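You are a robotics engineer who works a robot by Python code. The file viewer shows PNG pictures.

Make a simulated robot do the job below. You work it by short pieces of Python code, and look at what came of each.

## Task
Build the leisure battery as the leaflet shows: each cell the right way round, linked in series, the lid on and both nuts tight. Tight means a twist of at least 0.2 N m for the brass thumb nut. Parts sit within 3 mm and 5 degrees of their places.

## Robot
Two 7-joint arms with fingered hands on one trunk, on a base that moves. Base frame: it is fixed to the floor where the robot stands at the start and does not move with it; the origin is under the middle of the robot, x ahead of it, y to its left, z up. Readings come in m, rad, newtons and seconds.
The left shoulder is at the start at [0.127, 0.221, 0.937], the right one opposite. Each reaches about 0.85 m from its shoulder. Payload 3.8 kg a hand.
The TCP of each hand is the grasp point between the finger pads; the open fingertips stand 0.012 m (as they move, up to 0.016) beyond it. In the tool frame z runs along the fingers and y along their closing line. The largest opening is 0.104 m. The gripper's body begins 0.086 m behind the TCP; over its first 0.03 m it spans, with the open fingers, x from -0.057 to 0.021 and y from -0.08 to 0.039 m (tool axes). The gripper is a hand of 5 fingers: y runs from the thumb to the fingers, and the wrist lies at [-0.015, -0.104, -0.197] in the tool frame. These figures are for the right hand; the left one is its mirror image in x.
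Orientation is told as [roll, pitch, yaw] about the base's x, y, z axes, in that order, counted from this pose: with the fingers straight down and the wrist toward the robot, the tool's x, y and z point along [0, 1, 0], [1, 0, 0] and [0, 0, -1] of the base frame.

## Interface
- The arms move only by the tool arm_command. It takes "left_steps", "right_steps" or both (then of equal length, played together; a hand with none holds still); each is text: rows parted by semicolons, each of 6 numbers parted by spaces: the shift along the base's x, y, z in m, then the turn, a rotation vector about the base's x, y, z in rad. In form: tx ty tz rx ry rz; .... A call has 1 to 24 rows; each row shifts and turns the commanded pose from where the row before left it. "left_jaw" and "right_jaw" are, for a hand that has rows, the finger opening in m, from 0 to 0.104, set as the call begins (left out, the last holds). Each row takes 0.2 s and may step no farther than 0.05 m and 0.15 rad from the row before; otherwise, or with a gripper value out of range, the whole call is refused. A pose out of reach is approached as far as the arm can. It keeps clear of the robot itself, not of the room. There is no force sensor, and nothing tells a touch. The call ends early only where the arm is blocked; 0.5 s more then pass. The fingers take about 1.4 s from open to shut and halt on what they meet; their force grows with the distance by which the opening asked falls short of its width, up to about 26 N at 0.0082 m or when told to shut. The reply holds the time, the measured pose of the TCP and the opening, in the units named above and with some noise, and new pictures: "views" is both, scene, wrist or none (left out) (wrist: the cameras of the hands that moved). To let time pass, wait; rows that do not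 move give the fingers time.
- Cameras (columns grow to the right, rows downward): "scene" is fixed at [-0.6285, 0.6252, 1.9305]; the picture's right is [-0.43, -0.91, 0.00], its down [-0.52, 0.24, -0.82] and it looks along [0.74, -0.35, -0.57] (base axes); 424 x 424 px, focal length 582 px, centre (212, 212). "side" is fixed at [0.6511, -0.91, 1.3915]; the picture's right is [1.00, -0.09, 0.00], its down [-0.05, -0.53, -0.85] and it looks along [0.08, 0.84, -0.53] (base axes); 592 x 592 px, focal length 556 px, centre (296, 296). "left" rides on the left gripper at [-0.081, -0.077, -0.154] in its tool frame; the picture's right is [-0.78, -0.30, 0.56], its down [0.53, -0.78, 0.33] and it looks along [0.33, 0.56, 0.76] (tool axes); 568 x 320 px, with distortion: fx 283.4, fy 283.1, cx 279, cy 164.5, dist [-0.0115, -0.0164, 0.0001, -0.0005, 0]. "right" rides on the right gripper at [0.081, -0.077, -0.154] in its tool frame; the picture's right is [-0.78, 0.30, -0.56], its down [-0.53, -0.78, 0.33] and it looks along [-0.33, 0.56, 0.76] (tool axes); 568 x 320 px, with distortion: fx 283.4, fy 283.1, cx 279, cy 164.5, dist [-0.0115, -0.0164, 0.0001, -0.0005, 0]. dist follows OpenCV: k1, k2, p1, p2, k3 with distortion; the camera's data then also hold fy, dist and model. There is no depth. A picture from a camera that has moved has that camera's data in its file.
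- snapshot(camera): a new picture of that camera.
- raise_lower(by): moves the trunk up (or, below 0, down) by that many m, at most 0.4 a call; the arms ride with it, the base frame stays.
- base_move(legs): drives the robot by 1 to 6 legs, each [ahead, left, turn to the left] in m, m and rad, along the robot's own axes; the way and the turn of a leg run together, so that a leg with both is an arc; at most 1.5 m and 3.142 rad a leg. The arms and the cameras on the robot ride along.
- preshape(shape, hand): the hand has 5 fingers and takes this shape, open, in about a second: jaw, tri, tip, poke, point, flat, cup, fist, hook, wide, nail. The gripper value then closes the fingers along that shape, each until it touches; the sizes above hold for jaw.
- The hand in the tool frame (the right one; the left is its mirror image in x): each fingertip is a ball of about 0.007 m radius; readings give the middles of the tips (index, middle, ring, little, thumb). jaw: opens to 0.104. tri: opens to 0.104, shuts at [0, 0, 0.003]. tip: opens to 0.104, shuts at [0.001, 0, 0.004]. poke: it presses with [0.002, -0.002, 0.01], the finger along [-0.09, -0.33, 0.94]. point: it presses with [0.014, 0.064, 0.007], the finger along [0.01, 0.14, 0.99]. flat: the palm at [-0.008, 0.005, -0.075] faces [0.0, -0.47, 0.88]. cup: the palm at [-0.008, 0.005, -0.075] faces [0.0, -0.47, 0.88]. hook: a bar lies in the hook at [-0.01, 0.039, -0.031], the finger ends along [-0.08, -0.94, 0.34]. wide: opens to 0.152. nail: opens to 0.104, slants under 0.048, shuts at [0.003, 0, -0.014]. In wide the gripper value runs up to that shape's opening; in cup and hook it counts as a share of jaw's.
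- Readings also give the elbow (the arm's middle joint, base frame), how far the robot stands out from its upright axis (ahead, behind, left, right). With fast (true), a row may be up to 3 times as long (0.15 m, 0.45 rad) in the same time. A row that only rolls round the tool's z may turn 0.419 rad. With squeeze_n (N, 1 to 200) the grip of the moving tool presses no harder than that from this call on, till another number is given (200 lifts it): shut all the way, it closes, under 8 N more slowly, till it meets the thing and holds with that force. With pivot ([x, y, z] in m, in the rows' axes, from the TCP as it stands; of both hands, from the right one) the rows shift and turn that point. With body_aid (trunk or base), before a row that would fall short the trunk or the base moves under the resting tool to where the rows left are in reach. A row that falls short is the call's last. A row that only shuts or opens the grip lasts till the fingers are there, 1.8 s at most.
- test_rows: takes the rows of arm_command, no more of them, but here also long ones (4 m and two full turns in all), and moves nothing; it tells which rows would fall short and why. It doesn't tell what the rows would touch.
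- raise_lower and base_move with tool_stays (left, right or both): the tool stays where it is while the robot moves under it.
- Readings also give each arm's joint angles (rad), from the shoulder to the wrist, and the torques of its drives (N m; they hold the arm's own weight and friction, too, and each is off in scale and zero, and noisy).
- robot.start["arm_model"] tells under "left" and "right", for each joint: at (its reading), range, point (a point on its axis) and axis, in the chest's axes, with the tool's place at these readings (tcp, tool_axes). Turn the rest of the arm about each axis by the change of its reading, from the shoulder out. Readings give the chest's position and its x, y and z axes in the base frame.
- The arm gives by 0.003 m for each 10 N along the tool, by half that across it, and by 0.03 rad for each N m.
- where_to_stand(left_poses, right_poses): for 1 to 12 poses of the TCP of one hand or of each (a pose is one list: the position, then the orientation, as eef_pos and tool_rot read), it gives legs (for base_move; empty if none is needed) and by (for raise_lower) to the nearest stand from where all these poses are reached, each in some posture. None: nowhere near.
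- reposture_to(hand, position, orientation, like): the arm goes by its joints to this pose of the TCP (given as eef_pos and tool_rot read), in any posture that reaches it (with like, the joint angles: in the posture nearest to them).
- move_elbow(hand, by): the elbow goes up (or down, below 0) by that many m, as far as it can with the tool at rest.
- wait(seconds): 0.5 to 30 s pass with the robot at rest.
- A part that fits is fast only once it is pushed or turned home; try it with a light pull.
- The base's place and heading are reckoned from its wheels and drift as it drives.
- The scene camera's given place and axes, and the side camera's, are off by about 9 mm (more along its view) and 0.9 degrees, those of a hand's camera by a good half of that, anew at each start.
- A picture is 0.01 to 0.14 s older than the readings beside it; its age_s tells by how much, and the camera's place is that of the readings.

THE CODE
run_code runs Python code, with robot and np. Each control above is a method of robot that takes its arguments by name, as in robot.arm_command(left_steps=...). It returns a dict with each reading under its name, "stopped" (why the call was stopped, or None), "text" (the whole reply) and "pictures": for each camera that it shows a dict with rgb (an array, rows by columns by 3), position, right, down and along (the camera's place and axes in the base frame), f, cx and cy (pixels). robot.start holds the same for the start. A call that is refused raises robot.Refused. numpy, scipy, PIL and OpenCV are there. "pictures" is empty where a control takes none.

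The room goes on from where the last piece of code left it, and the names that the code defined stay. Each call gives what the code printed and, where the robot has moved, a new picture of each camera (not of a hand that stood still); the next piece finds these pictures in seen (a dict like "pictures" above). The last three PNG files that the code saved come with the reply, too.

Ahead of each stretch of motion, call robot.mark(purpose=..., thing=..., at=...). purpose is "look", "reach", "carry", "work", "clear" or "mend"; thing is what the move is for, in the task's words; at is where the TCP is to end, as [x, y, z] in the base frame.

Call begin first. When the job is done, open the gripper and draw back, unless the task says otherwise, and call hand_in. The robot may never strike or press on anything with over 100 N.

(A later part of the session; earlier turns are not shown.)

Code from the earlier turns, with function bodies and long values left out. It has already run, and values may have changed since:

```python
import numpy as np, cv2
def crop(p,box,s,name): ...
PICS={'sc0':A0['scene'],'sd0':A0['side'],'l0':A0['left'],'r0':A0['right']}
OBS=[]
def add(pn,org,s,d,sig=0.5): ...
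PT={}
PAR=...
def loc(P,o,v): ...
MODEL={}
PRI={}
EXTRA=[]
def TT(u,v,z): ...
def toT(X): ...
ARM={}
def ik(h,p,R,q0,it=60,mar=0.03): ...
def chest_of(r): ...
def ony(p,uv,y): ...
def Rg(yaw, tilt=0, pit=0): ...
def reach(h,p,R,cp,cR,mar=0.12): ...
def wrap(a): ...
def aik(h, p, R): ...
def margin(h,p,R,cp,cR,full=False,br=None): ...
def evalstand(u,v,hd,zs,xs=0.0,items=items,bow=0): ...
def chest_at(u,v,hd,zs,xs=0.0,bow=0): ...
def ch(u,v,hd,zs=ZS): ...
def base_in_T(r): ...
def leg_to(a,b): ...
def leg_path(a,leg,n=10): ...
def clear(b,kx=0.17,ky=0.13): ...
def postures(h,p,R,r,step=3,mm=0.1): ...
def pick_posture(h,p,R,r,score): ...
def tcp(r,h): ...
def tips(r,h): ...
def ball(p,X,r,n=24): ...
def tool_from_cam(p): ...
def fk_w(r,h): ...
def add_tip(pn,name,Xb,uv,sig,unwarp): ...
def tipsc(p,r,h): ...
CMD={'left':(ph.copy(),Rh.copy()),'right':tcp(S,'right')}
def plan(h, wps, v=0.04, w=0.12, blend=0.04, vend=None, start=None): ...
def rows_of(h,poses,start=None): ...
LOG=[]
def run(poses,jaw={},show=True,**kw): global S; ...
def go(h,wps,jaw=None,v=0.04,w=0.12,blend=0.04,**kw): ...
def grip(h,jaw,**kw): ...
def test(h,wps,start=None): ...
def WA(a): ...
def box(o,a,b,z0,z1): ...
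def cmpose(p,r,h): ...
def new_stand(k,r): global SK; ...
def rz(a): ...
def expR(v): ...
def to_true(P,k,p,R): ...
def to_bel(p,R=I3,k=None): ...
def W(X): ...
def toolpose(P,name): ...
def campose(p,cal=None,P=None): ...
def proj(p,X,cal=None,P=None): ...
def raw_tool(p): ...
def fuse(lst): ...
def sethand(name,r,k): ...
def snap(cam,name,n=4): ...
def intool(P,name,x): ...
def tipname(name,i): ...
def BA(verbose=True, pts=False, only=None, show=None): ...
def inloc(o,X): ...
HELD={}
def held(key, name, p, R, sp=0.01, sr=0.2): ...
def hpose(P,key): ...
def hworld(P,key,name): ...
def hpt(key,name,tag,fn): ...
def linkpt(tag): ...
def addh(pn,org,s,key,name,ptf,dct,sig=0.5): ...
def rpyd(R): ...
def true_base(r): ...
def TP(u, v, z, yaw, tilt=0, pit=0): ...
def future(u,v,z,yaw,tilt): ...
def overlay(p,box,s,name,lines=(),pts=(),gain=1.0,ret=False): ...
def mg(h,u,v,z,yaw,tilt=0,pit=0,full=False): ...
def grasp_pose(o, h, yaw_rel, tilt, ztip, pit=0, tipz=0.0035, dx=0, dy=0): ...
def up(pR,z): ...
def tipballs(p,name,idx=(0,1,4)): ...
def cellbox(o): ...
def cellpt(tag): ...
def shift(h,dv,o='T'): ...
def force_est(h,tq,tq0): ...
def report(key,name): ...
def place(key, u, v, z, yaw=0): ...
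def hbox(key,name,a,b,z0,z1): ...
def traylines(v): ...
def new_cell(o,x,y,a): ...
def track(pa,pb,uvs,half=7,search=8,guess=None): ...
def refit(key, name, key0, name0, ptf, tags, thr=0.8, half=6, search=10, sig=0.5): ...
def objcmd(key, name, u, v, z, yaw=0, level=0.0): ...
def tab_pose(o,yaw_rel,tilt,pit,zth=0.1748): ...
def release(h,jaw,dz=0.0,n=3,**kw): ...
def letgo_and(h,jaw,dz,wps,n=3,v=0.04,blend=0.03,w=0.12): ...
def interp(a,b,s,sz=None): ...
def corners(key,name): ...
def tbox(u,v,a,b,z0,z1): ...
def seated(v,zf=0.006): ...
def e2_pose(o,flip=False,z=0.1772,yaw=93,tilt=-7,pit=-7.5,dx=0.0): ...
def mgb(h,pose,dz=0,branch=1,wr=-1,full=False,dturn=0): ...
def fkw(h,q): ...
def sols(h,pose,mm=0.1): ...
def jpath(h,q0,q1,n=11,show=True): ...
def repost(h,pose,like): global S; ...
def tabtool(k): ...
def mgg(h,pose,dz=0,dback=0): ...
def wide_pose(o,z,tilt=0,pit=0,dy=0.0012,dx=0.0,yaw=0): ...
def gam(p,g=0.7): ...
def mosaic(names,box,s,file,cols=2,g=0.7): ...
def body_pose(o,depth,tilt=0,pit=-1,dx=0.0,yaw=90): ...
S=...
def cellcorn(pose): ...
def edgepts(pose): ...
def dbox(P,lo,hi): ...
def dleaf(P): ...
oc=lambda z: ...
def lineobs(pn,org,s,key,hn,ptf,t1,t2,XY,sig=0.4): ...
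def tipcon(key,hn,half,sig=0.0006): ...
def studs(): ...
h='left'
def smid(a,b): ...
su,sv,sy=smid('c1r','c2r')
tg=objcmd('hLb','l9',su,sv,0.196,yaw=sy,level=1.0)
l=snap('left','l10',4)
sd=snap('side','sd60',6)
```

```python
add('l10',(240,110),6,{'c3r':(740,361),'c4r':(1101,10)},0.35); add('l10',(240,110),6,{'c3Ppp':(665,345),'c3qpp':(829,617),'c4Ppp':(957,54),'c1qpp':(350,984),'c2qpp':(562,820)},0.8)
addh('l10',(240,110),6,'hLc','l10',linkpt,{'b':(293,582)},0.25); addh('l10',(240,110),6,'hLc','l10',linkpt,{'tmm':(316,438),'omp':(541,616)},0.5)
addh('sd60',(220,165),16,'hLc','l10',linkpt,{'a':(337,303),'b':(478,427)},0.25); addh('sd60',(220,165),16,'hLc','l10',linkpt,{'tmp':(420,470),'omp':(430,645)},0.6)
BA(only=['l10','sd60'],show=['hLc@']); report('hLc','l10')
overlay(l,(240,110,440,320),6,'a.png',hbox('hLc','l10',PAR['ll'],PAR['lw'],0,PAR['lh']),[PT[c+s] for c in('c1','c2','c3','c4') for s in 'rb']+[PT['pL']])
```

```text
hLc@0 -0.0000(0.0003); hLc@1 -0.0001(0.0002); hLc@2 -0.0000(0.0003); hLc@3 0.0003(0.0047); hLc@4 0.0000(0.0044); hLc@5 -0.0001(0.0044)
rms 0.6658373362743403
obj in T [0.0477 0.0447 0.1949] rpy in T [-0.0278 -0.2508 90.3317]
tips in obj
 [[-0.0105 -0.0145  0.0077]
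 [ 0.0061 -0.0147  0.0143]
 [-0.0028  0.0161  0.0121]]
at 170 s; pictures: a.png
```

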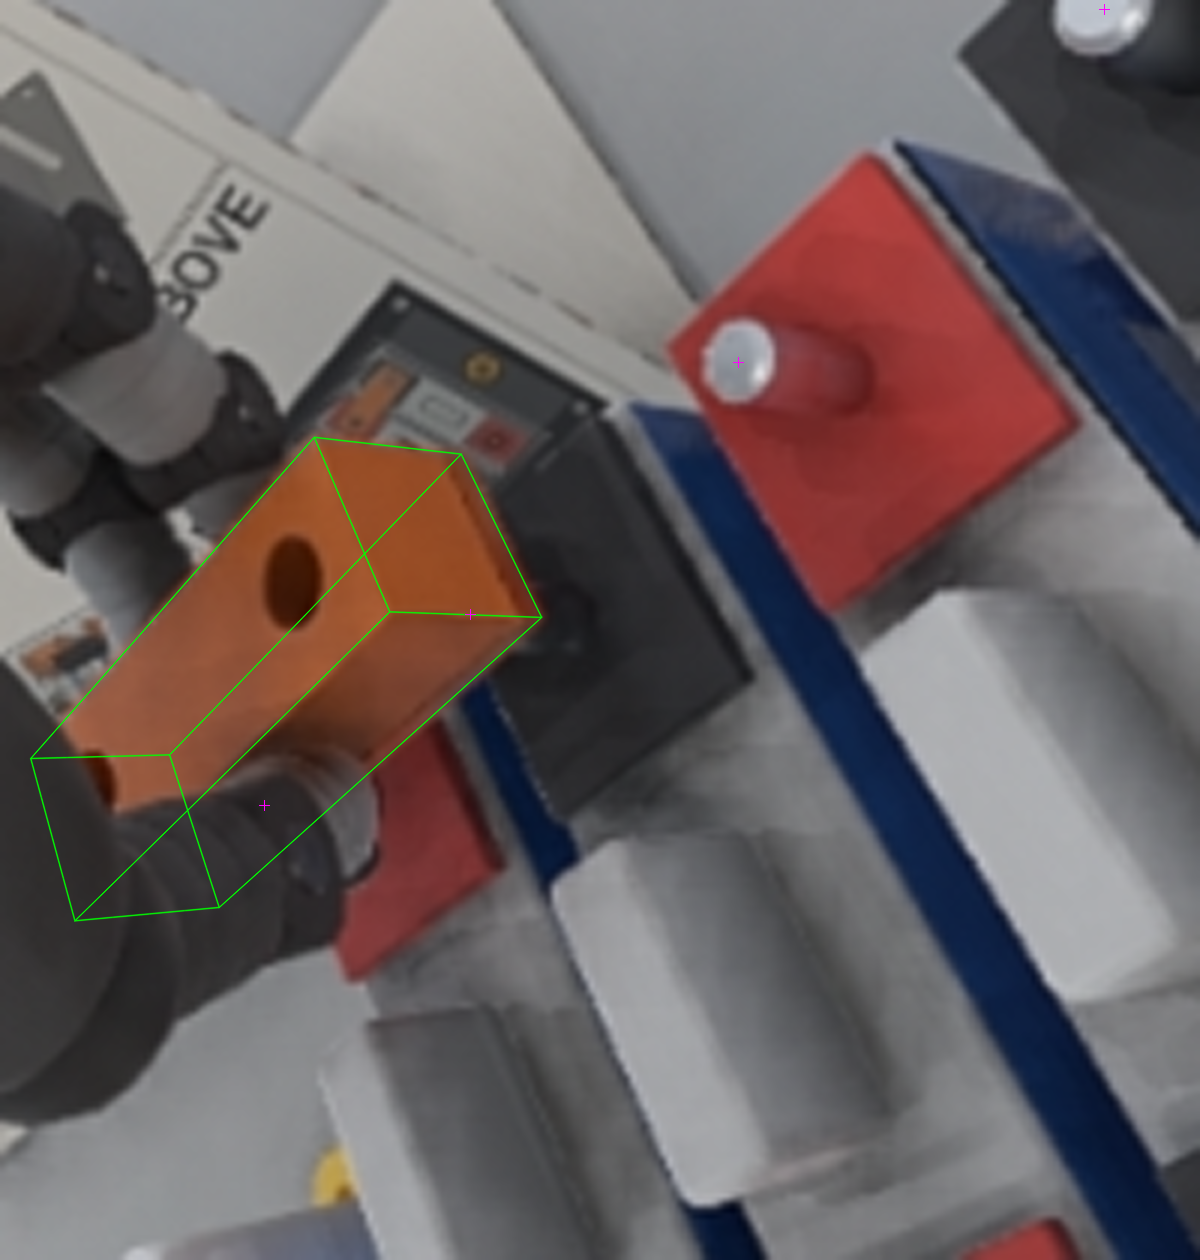

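```python
oc=lambda z: objcmd('hLc','l10',su,sv,z,yaw=sy,level=0.0)
TQ0=np.array(S['left_joint torques'])
run({h:[oc(.1945),oc(.1935),oc(.1915),oc(.1885)]})
def quick(h,new,old,oldpic,pic,n=3):
    p=snap(h,pic,n); HELD[new]=hpose(PAR,old)
    for i in range(6): PAR[new+'@%d'%i]=0.; PRI[new+'@%d'%i]=(0,.002 if i<3 else .03)
    return p
l=quick(h,'hLd','hLc','l10','l11'); sd=snap('side','sd61',6); report('hLd','l11'); print(force_est(h,S['left_joint torques'],TQ0))
overlay(l,(240,110,440,320),6,'a.png',hbox('hLd','l11',PAR['ll'],PAR['lw'],0,PAR['lh']),[PT[c+s] for c in('c1','c2','c3','c4') for s in 'rb']+[PT['pL']])
overlay(sd,(220,165,280,230),16,'b.png',hbox('hLd','l11',PAR['ll'],PAR['lw'],0,PAR['lh']),[PT['c1r'],PT['c2r'],PT['c3r']])
```

```text
left t 171.3 err mm [ 0.2  0.8 -1.5] rot [ 0.001 -0.002  0.003] w 0.017 q [1.677, 0.124, -1.679, 1.74, 0.866, -1.677, 1.297] elb [0.3721, 0.287, 1.2066] tq [21.16, 2.21, 5.8, 0.28, -0.94, -0.45, -0.03]
obj in T [0.0442 0.0458 0.1894] rpy in T [-0.0225 -0.1737 89.8494]
tips in obj
 [[-0.0105 -0.0145  0.0077]
 [ 0.0055 -0.0155  0.0152]
 [-0.0021  0.0164  0.0125]]
(np.float64(0.4971859937911435), array([-2.3569,  2.1962,  1.5405]))
at 171 s; pictures: scene, left, side, a.png, b.png
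```

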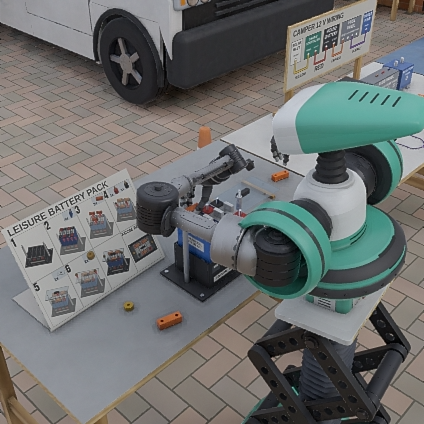

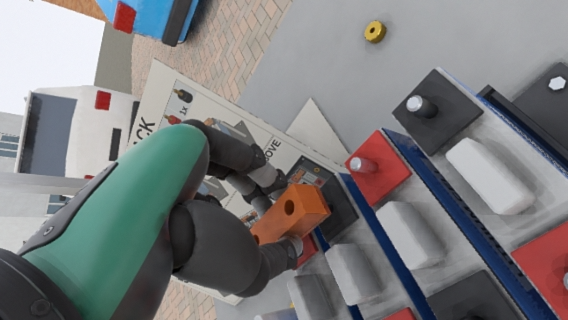

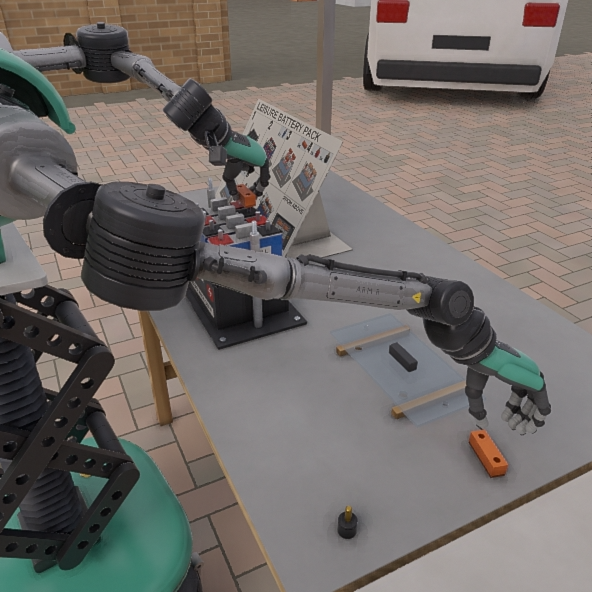

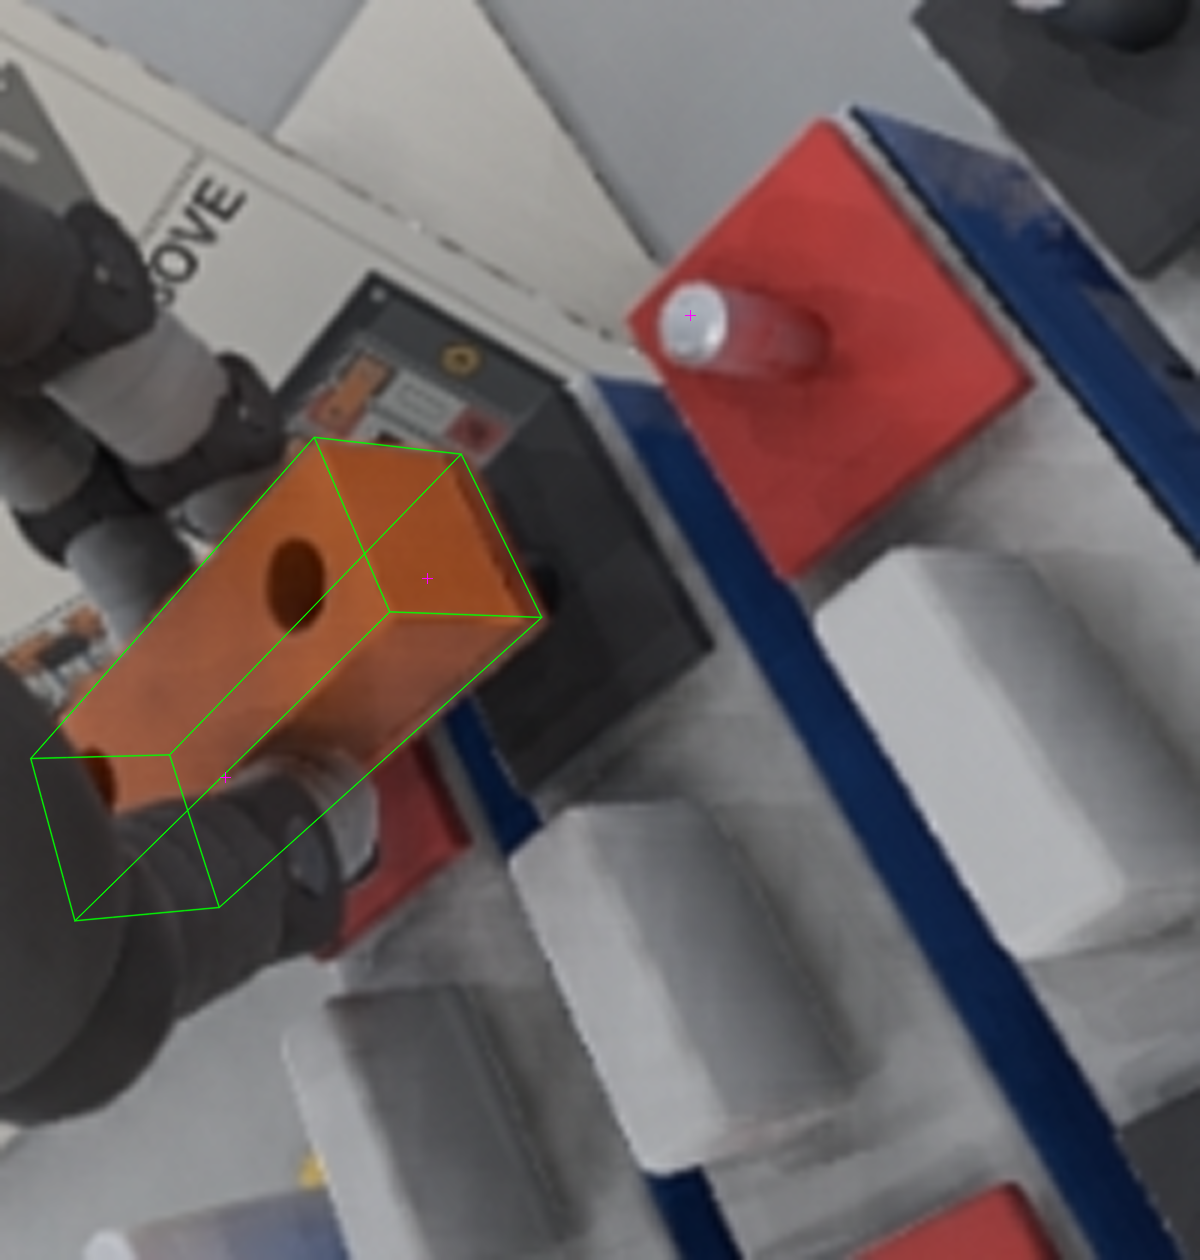

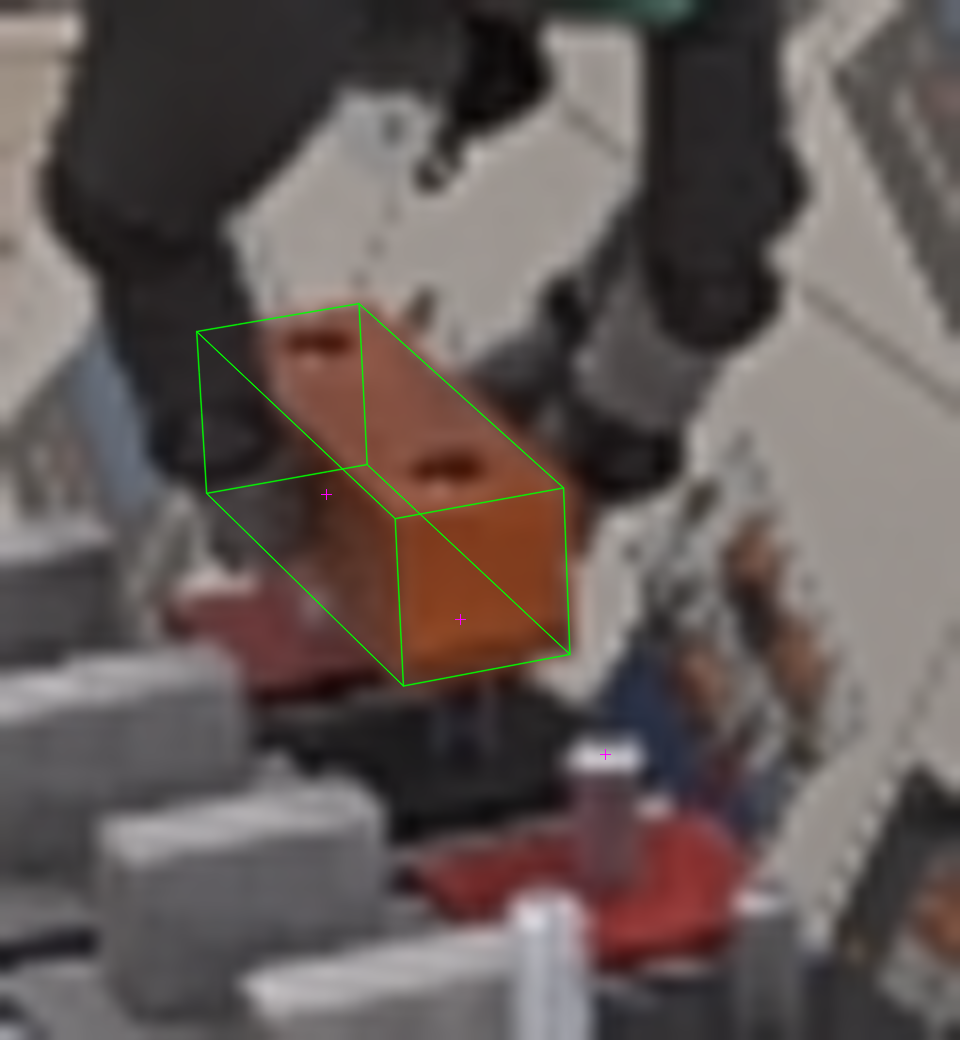

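```python
robot.mark(purpose='work',thing='link on the back studs of cells 1 and 2: press home',at=[float(x) for x in oc(.1745)[0]])
run({h:[oc(.184),oc(.179),oc(.175),oc(.172)]})
l=quick(h,'hLe','hLc','l10','l12'); sd=snap('side','sd62',6); report('hLe','l12'); print(force_est(h,S['left_joint torques'],TQ0))
seatbox=lambda u,v: [[TT(u+x[0],v+x[1],x[2]) for x in ln] for ln in [[(sx*PAR['lw'],sy_*PAR['ll'],z) for sx,sy_ in((1,1),(1,-1),(-1,-1),(-1,1),(1,1))] for z in(.1748,.1748+PAR['lh'])]]
LS=[(x,(255,255,0)) for x in seatbox(su,sv)]
overlay(l,(240,110,440,320),6,'a.png',hbox('hLe','l12',PAR['ll'],PAR['lw'],0,PAR['lh'])+LS,[PT[c+s] for c in('c1','c2','c3','c4') for s in 'rb']+[PT['pL']])
overlay(sd,(220,165,280,230),16,'b.png',LS,[PT['c1r'],PT['c2r'],PT['c3r']])
```

```text
left t 172.3 err mm [1.3 0.6 1.5] rot [ 0.001 -0.004  0.005] w 0.0174 q [1.669, 0.117, -1.712, 1.73, 0.853, -1.651, 1.318] elb [0.3707, 0.2878, 1.2069] tq [17.87, 0.35, 4.06, -0.29, -0.46, 0.27, -0.01]
obj in T [0.0447 0.0457 0.1759] rpy in T [-0.1683 -0.1666 89.9305]
tips in obj
 [[-0.011  -0.0138  0.009 ]
 [ 0.0047 -0.0152  0.0158]
 [-0.0015  0.0159  0.0119]]
(np.float64(-6.209889748796505), array([ 2.1765, -0.6916, -7.2649]))
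at 172 s; pictures: scene, left, side, a.png, b.png
```

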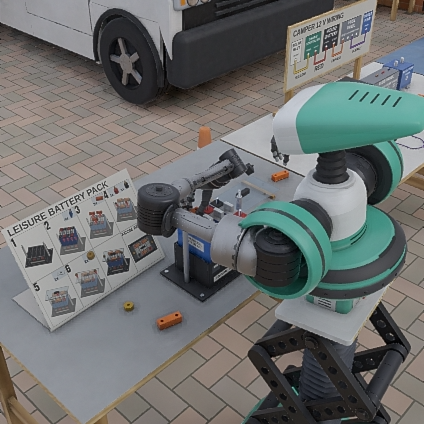

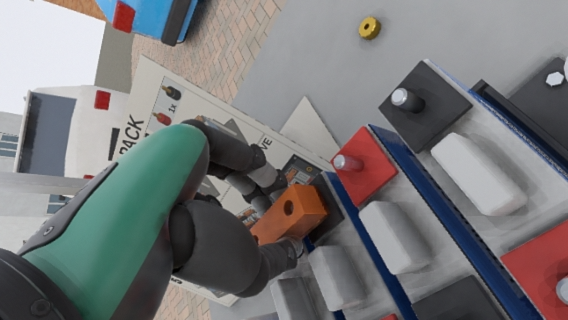

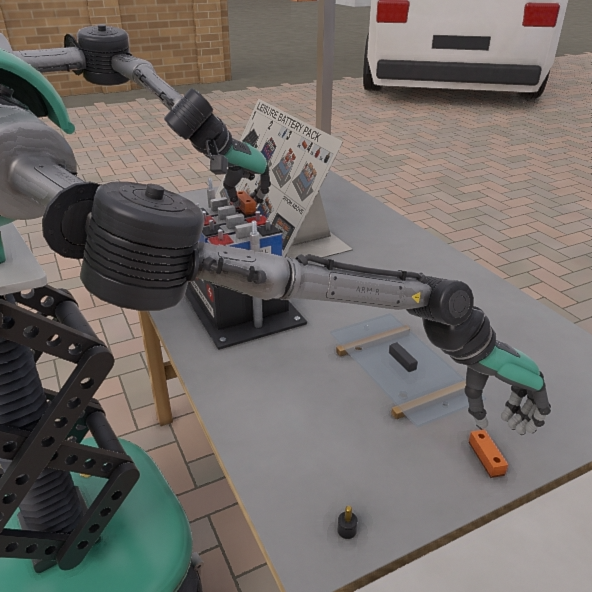

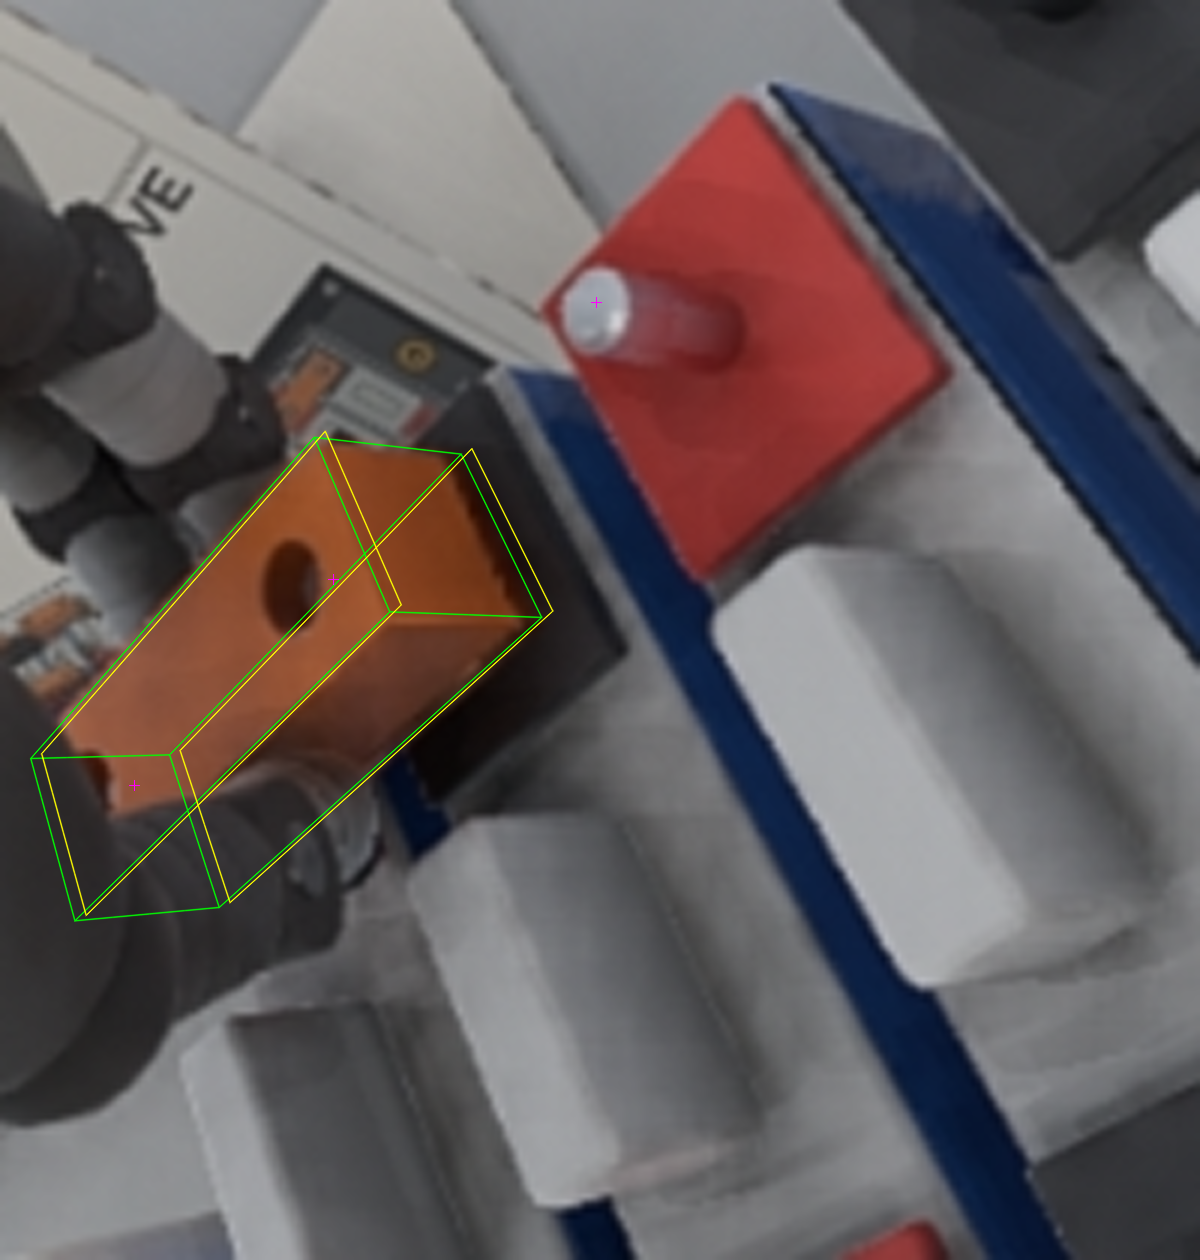

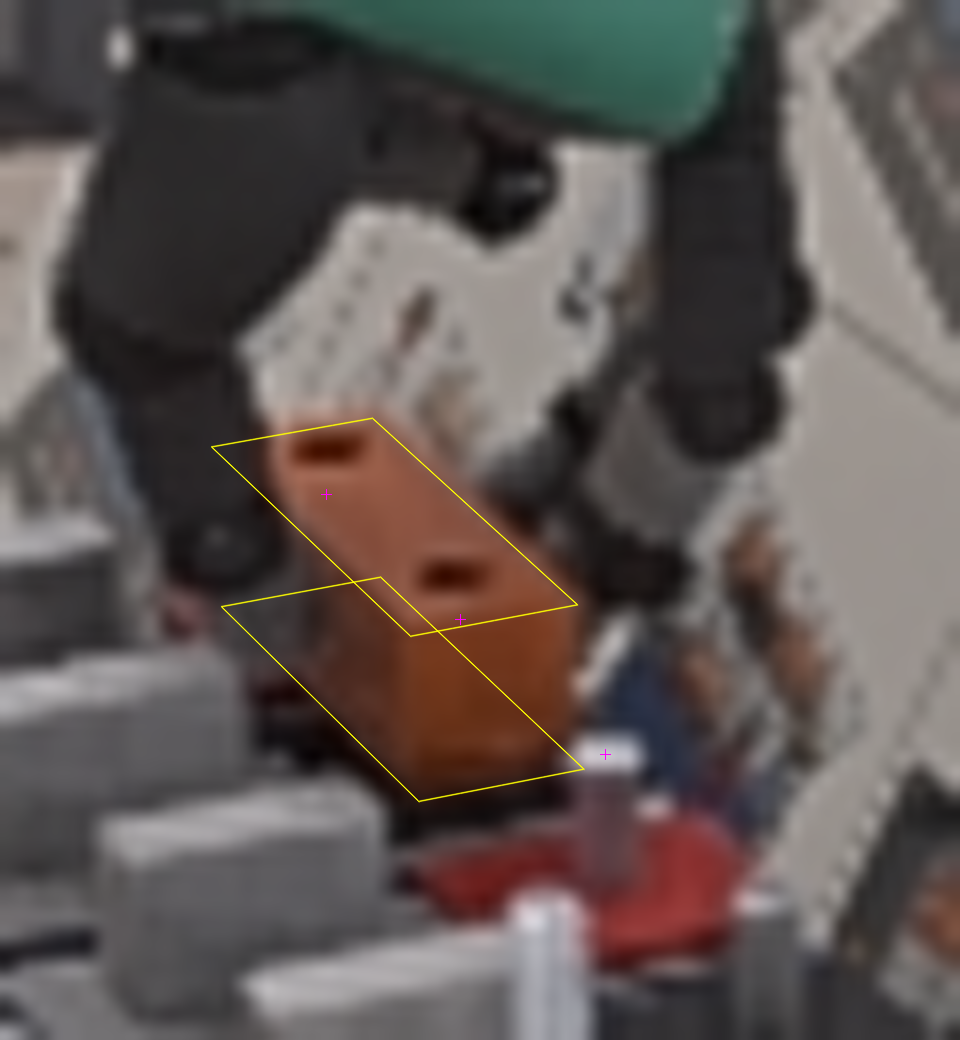

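```python
run({h:[oc(.170),oc(.168)]})
l=quick(h,'hLf','hLc','l10','l13'); sd=snap('side','sd63',6); report('hLf','l13'); print(force_est(h,S['left_joint torques'],TQ0))
print(track(PICS['sd62'],PICS['sd63'],[(220+326/16,165+448/16),(220+452/16,165+576/16),(220+605/16,165+755/16)],half=3,search=3),[(220+326/16,165+448/16),(220+452/16,165+576/16)])
overlay(l,(240,110,440,320),6,'a.png',hbox('hLf','l13',PAR['ll'],PAR['lw'],0,PAR['lh'])+LS,[PT[c+s] for c in('c1','c2','c3','c4') for s in 'rb']+[PT['pL']])
overlay(sd,(220,165,280,230),16,'b.png',LS,[PT['c1r'],PT['c2r'],PT['c3r']])
```

```text
left t 172.9 err mm [1.6 0.4 5.1] rot [ 0.003 -0.009  0.006] w 0.0174 q [1.665, 0.117, -1.714, 1.73, 0.845, -1.651, 1.325] elb [0.3745, 0.284, 1.2041] tq [11.29, 1.5, 1.77, 0.37, 0.62, 0.76, -0.07]
obj in T [0.0451 0.0452 0.1755] rpy in T [-0.5314 -0.0748 90.0678]
tips in obj
 [[-0.011  -0.0138  0.009 ]
 [ 0.0064 -0.0138  0.0149]
 [-0.0015  0.0159  0.0119]]
(np.float64(-18.243963190106957), array([  1.4462,  -0.5904, -18.9429]))
[(array([240.3353, 192.998 ]), np.float32(0.99723786)), (array([248.2523, 200.9985]), np.float32(0.99206007)), (array([257.8152, 212.1871]), np.float32(0.99970424))] [(240.375, 193.0), (248.25, 201.0)]
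at 173 s; pictures: scene, side, a.png, b.png
```

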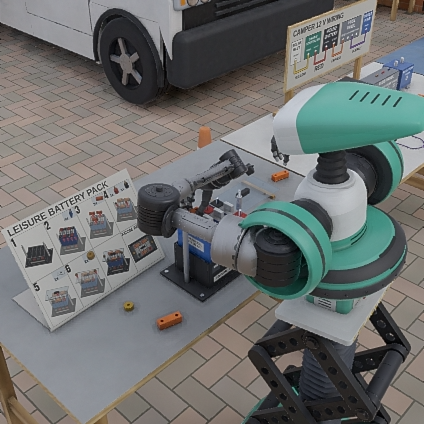

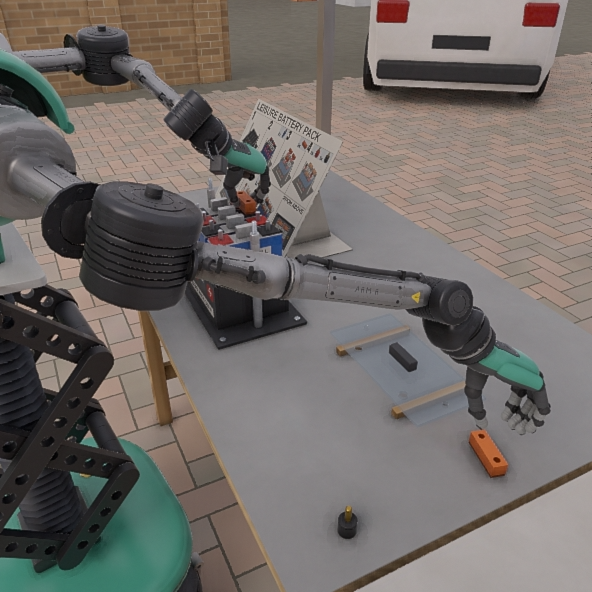

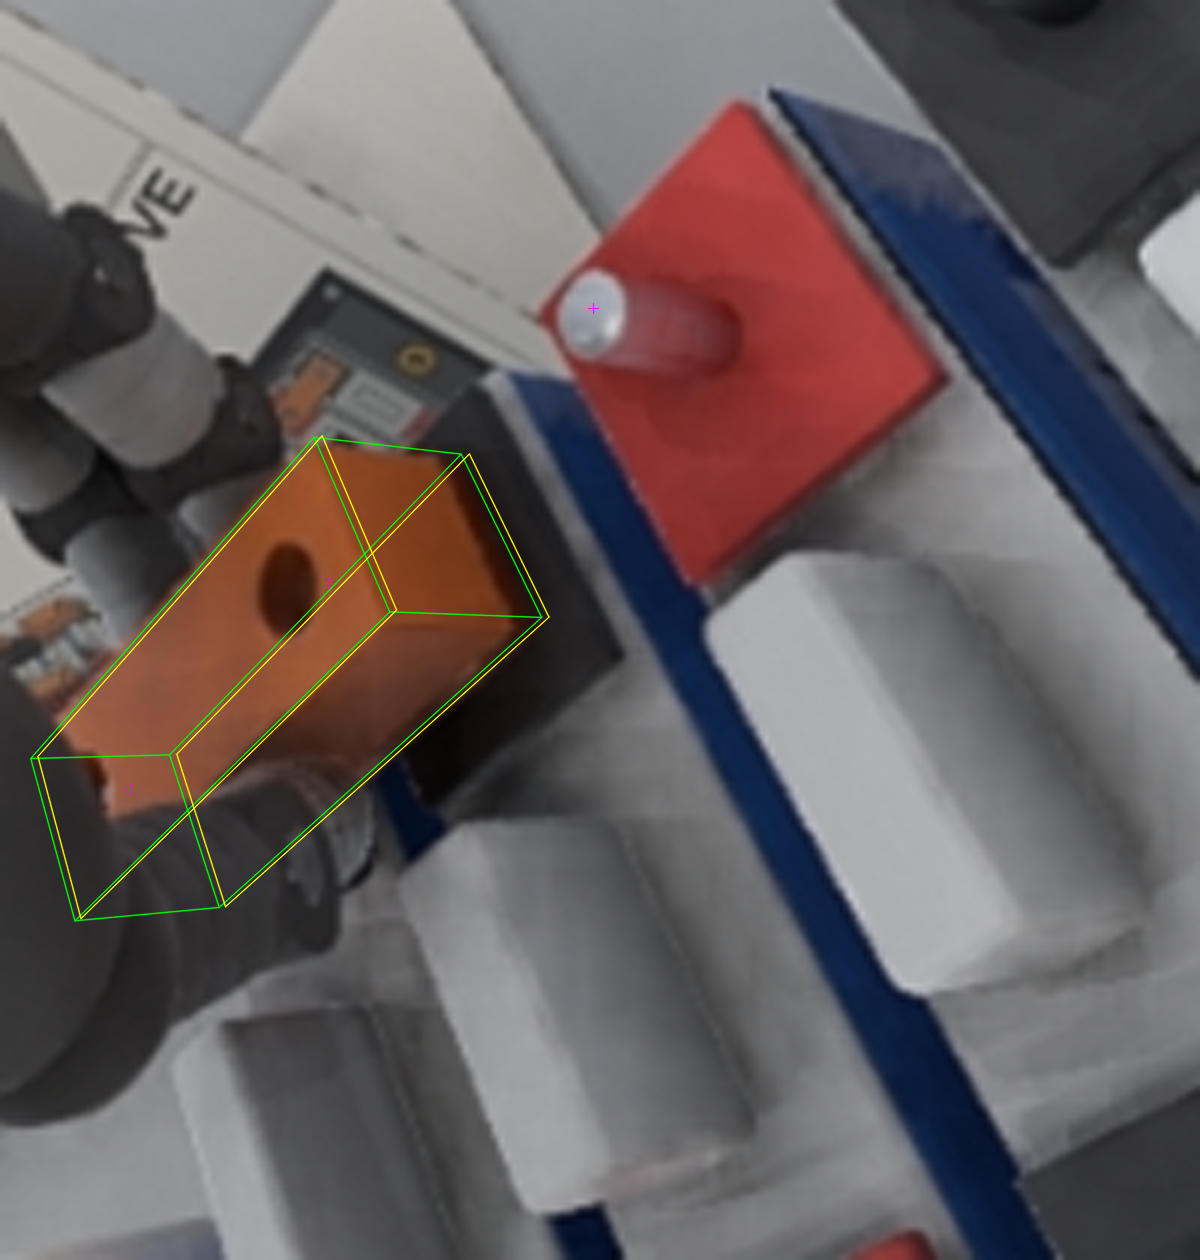

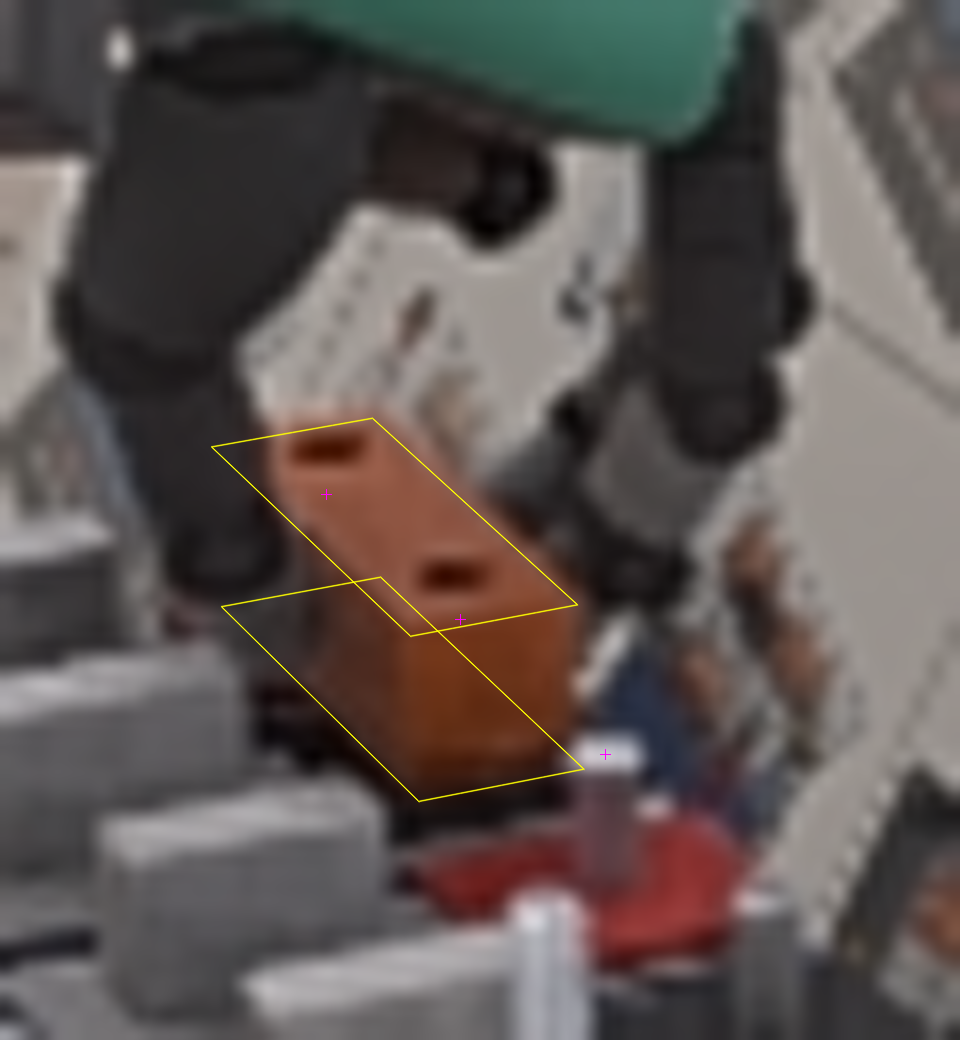

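```python
robot.mark(purpose='work',thing='link on the back studs of cells 1 and 2: light pull',at=[float(x) for x in oc(.178)[0]])
run({h:[oc(.174),oc(.1785)]})
l=quick(h,'hLg','hLc','l10','l14'); sd=snap('side','sd64',6); report('hLg','l14'); print(force_est(h,S['left_joint torques'],TQ0))
print(track(PICS['sd62'],PICS['sd64'],[(220+326/16,165+448/16),(220+452/16,165+576/16),(220+605/16,165+755/16)],half=3,search=3),[(220+326/16,165+448/16),(220+452/16,165+576/16)])
overlay(sd,(220,165,280,230),16,'b.png',LS,[PT['c1r'],PT['c2r'],PT['c3r']])
```

```text
left t 173.7 err mm [ 1.4 -0.7 -1.1] rot [-0.    -0.     0.004] w 0.0153 q [1.67, 0.117, -1.703, 1.731, 0.855, -1.658, 1.312] elb [0.3729, 0.2857, 1.2051] tq [21.88, 0.29, 6.25, -0.42, -0.91, -0.12, -0.06]
obj in T [0.0449 0.0445 0.1793] rpy in T [-0.0834 -0.1854 89.869 ]
tips in obj
 [[-0.0111 -0.0144  0.0083]
 [ 0.0057 -0.0149  0.0139]
 [-0.0028  0.0166  0.0118]]
(np.float64(1.9277752765307057), array([ 0.9912, -0.3215,  1.4535]))
[(array([240.4374, 191.9262]), np.float32(0.9874658)), (array([248.6606, 200.1418]), np.float32(0.95836204)), (array([257.8221, 212.4403]), np.float32(0.97095114))] [(240.375, 193.0), (248.25, 201.0)]
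at 174 s; pictures: scene, left, side, b.png
```

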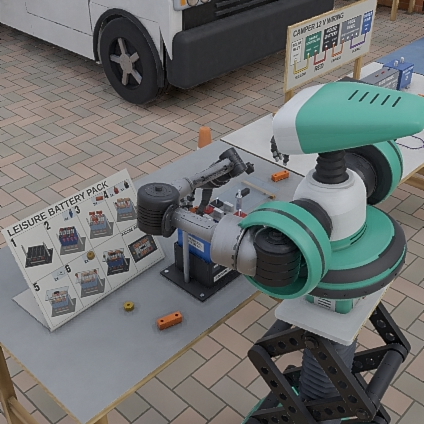

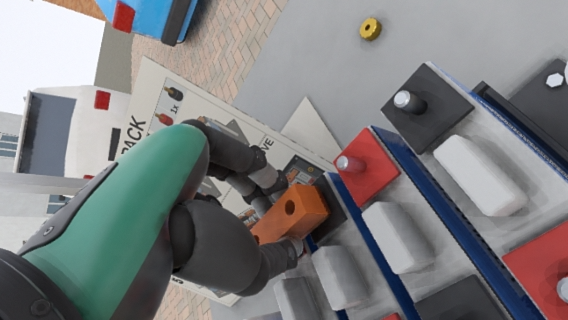

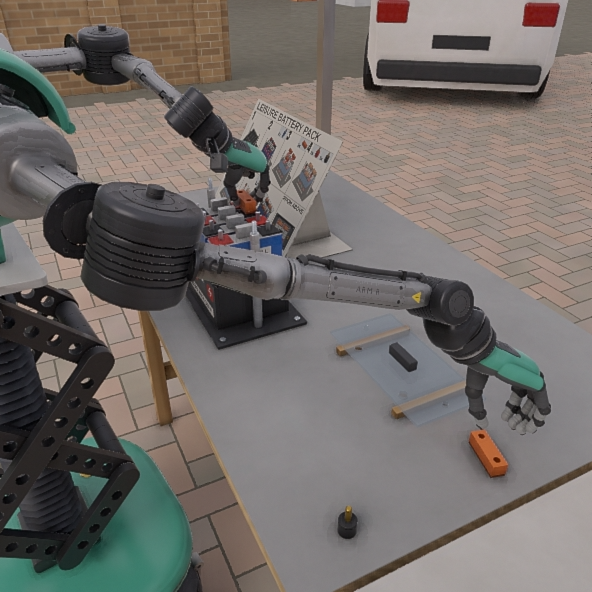

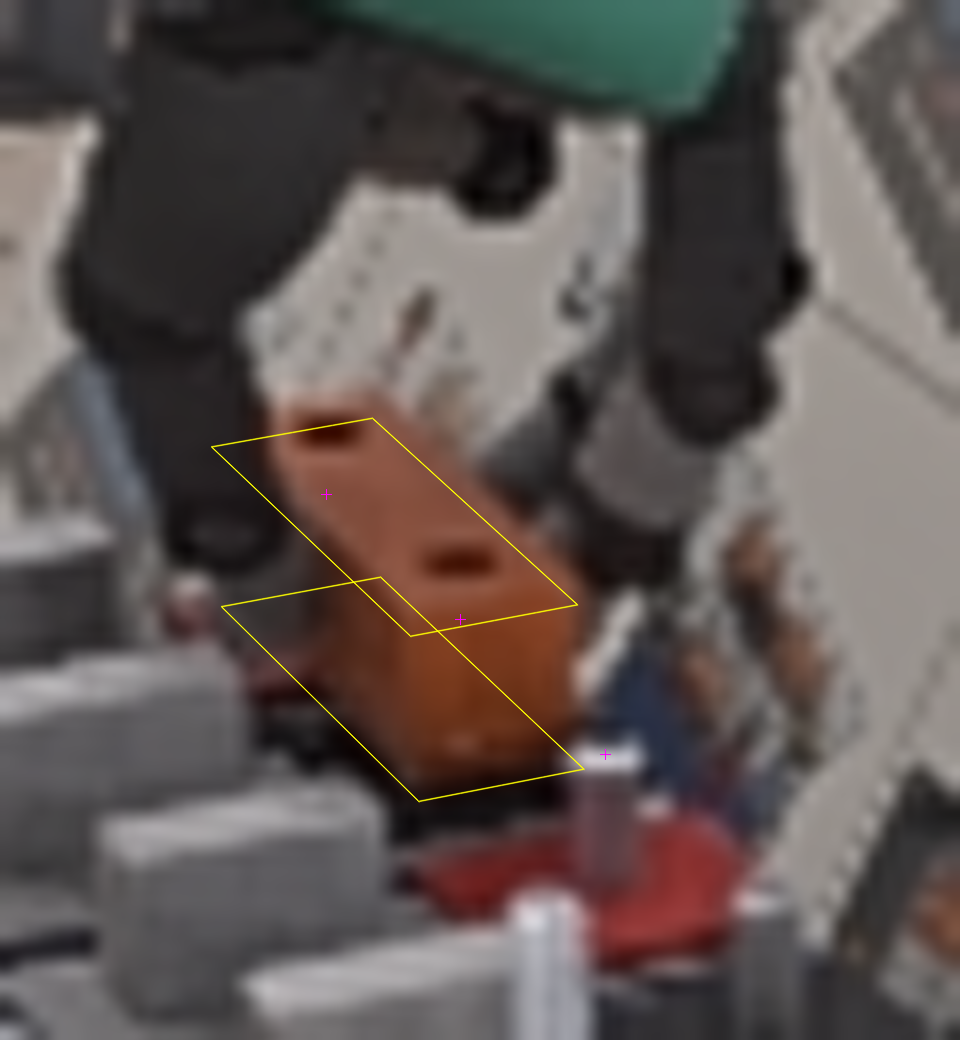

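```python
def mgq(h,pose,dz=0,ref=None,full=False):
    cp,cR=chest_of(S); cp=cp+[0,0,dz]
    Q,E,L=aik(h,cR.T@(pose[0]-cp),cR.T@pose[1])
    if Q is None: return -9
    lim=ARM[h]['lim']; m=np.minimum(Q-lim[:,0],lim[:,1]-Q).min(1)
    ok=(Q[:,5]<0)&(Q[:,2]<0.3); m=np.where(ok,m,-3); i=m.argmax()
    return (float(round(m[i],2)),np.round(Q[i],2)) if full else float(round(m[i],2))
for pit in(0,10):
  for tilt in(-10,0,10,20):
    print(pit,tilt,[mgq('left',TP(u,v,z,yw,tilt,pit)) for u,v,z,yw in[(-.0826,.2594,.014,-16),(-.07,.2,.24,-8),(-.045,0,.24,0),(-.045,0,.19,0)]])
print([(o[0],o[1]) for o in OBS if o[1].startswith('L1')])
crop(PICS['r56'],(175,75,245,135),14,'a.png'); crop(PICS['r51'],(200,55,270,110),14,'b.png')
```

```text
0 -10 [0.33, 0.01, 0.34, 0.35]
0 0 [0.27, -0.0, 0.43, 0.44]
0 10 [0.23, 0.01, 0.48, 0.46]
0 20 [0.23, 0.03, 0.36, 0.33]
10 -10 [0.4, 0.14, 0.45, 0.45]
10 0 [0.33, 0.13, 0.54, 0.54]
10 10 [0.3, 0.14, 0.49, 0.47]
10 20 [0.29, 0.16, 0.35, 0.34]
[('sd0', 'L1a'), ('sd0', 'L1b'), ('sc0', 'L1a'), ('sc0', 'L1b'), ('l6', 'L1a'), ('r9', 'L1a'), ('r9', 'L1b'), ('r19', 'L1a'), ('r19', 'L1b')]
at 174 s; pictures: a.png, b.png
```

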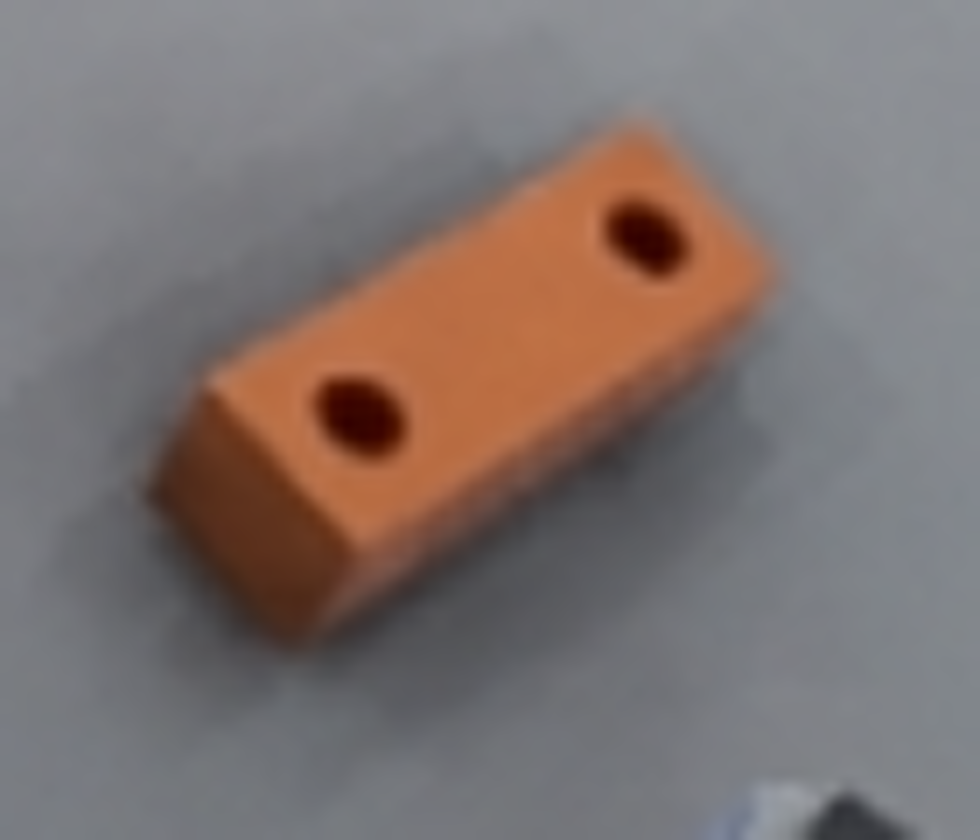

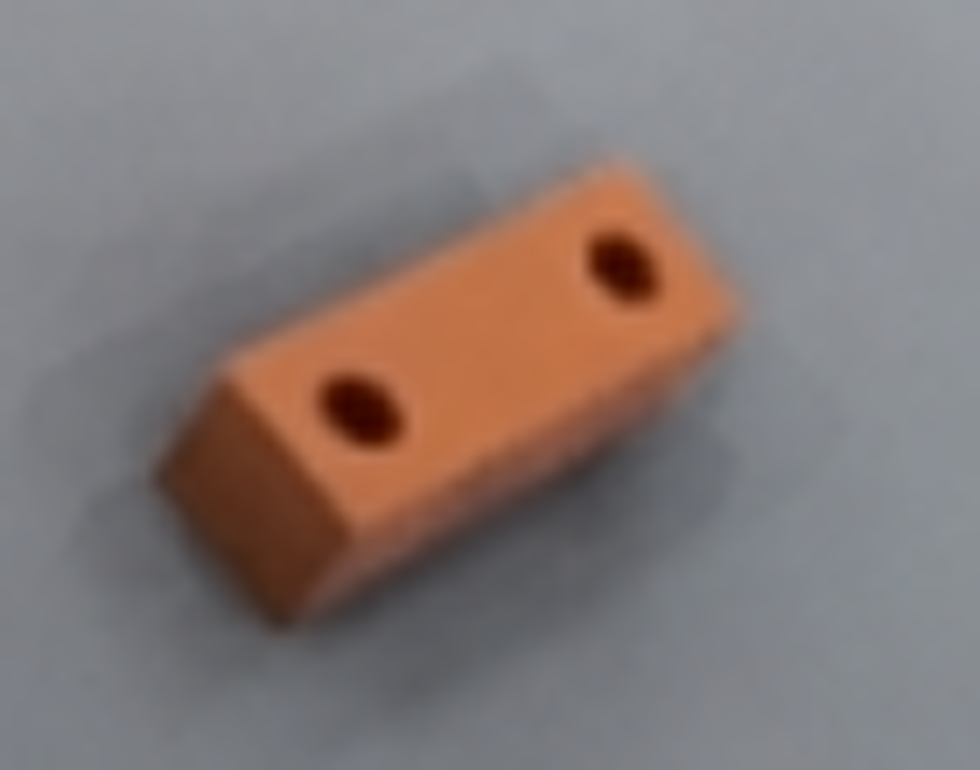

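```python
add('r56',(175,75),14,{'L1a':(646,238),'L1b':(360,417)},0.3); add('r51',(200,55),14,{'L1a':(623,266),'L1b':(361,411)},0.3)
add('r56',(80,80),4.5,{'bFL':(375,435)},0.4); add('r51',(100,120),5,{'bFL':(452,132)},0.6)
BA(only=['r56','r51','sd0','r19'],show=['L1_']); print(toT(loc(PAR,'L1',[0,0,0])),np.degrees(PAR['L1_a']-PAR['T_a']))
gL3=to_bel(*grasp_pose('L3','right',-90,-6,0.0143,pit=-1))
robot.mark(purpose='reach',thing='link for the back studs of cells 3 and 4 (right hand); the left presses its link home again',at=[float(x) for x in gL3[0]])
S=robot.preshape(shape='tri',hand='right'); LOG.append(S)
pr=plan('right',[gL3],v=0.018)
pl=[CMD['left']]*(len(pr)-3)+[oc(.176),oc(.173),oc(.1715)]
run({'right':pr,'left':pl},{'right':0.04})
r=snap('right','r60',3); sd=snap('side','sd65',6)
print(np.round([inloc('L3',intool(PAR,'r60',t)) for t in PICS['r60']['tips']],4))
overlay(r,(170,120,370,300),6,'a.png',box('L3',PAR['ll'],PAR['lw'],0,PAR['lh'])+tipballs(r,'r60'),[PT['L3a'],PT['L3b']])
overlay(sd,(220,165,280,230),16,'b.png',LS,[PT['c1r'],PT['c2r'],PT['c3r']])
```

```text
L1_x 0.4383(0.0004); L1_y 0.2524(0.0005); L1_a 95.28deg(0.52)
res sd0 nutA [1.2912 0.1142]
res sd0 Comp [0.0143 1.1499]
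res r19 hE6_r19_tmm [1.0401 0.5122]
res r56 hA3_r56_b [-1.2191  0.7002]
rms 0.7054691497022523
[-0.0826  0.2588  0.    ] 73.67918705837668
right t 177.1 err mm [-2.  -0.6 -0.7] rot [ 0.002 -0.002  0.006] w 0.0406 q [0.93, 1.286, -1.3, 1.021, 1.312, -0.469, 0.305] elb [0.5603, -0.4387, 1.1398] tq [10.3, 7.5, 8.57, -1.6, -0.1, 0.74, -0.01]
left t 177.1 err mm [ 1.  -0.   4.2] rot [ 0.    -0.01   0.004] w 0.0153 q [1.663, 0.119, -1.709, 1.731, 0.843, -1.655, 1.319] elb [0.3733, 0.2833, 1.2069] tq [15.95, 1.17, 3.49, 0.64, 0.33, 0.17, -0.07]
[[ 0.0095 -0.0272  0.0132]
 [-0.0083 -0.027   0.0151]
 [-0.0183  0.0083  0.0752]
 [-0.0289  0.01    0.0815]
 [ 0.0001  0.0295  0.0144]]
at 177 s; pictures: scene, right, side, a.png, b.png
```

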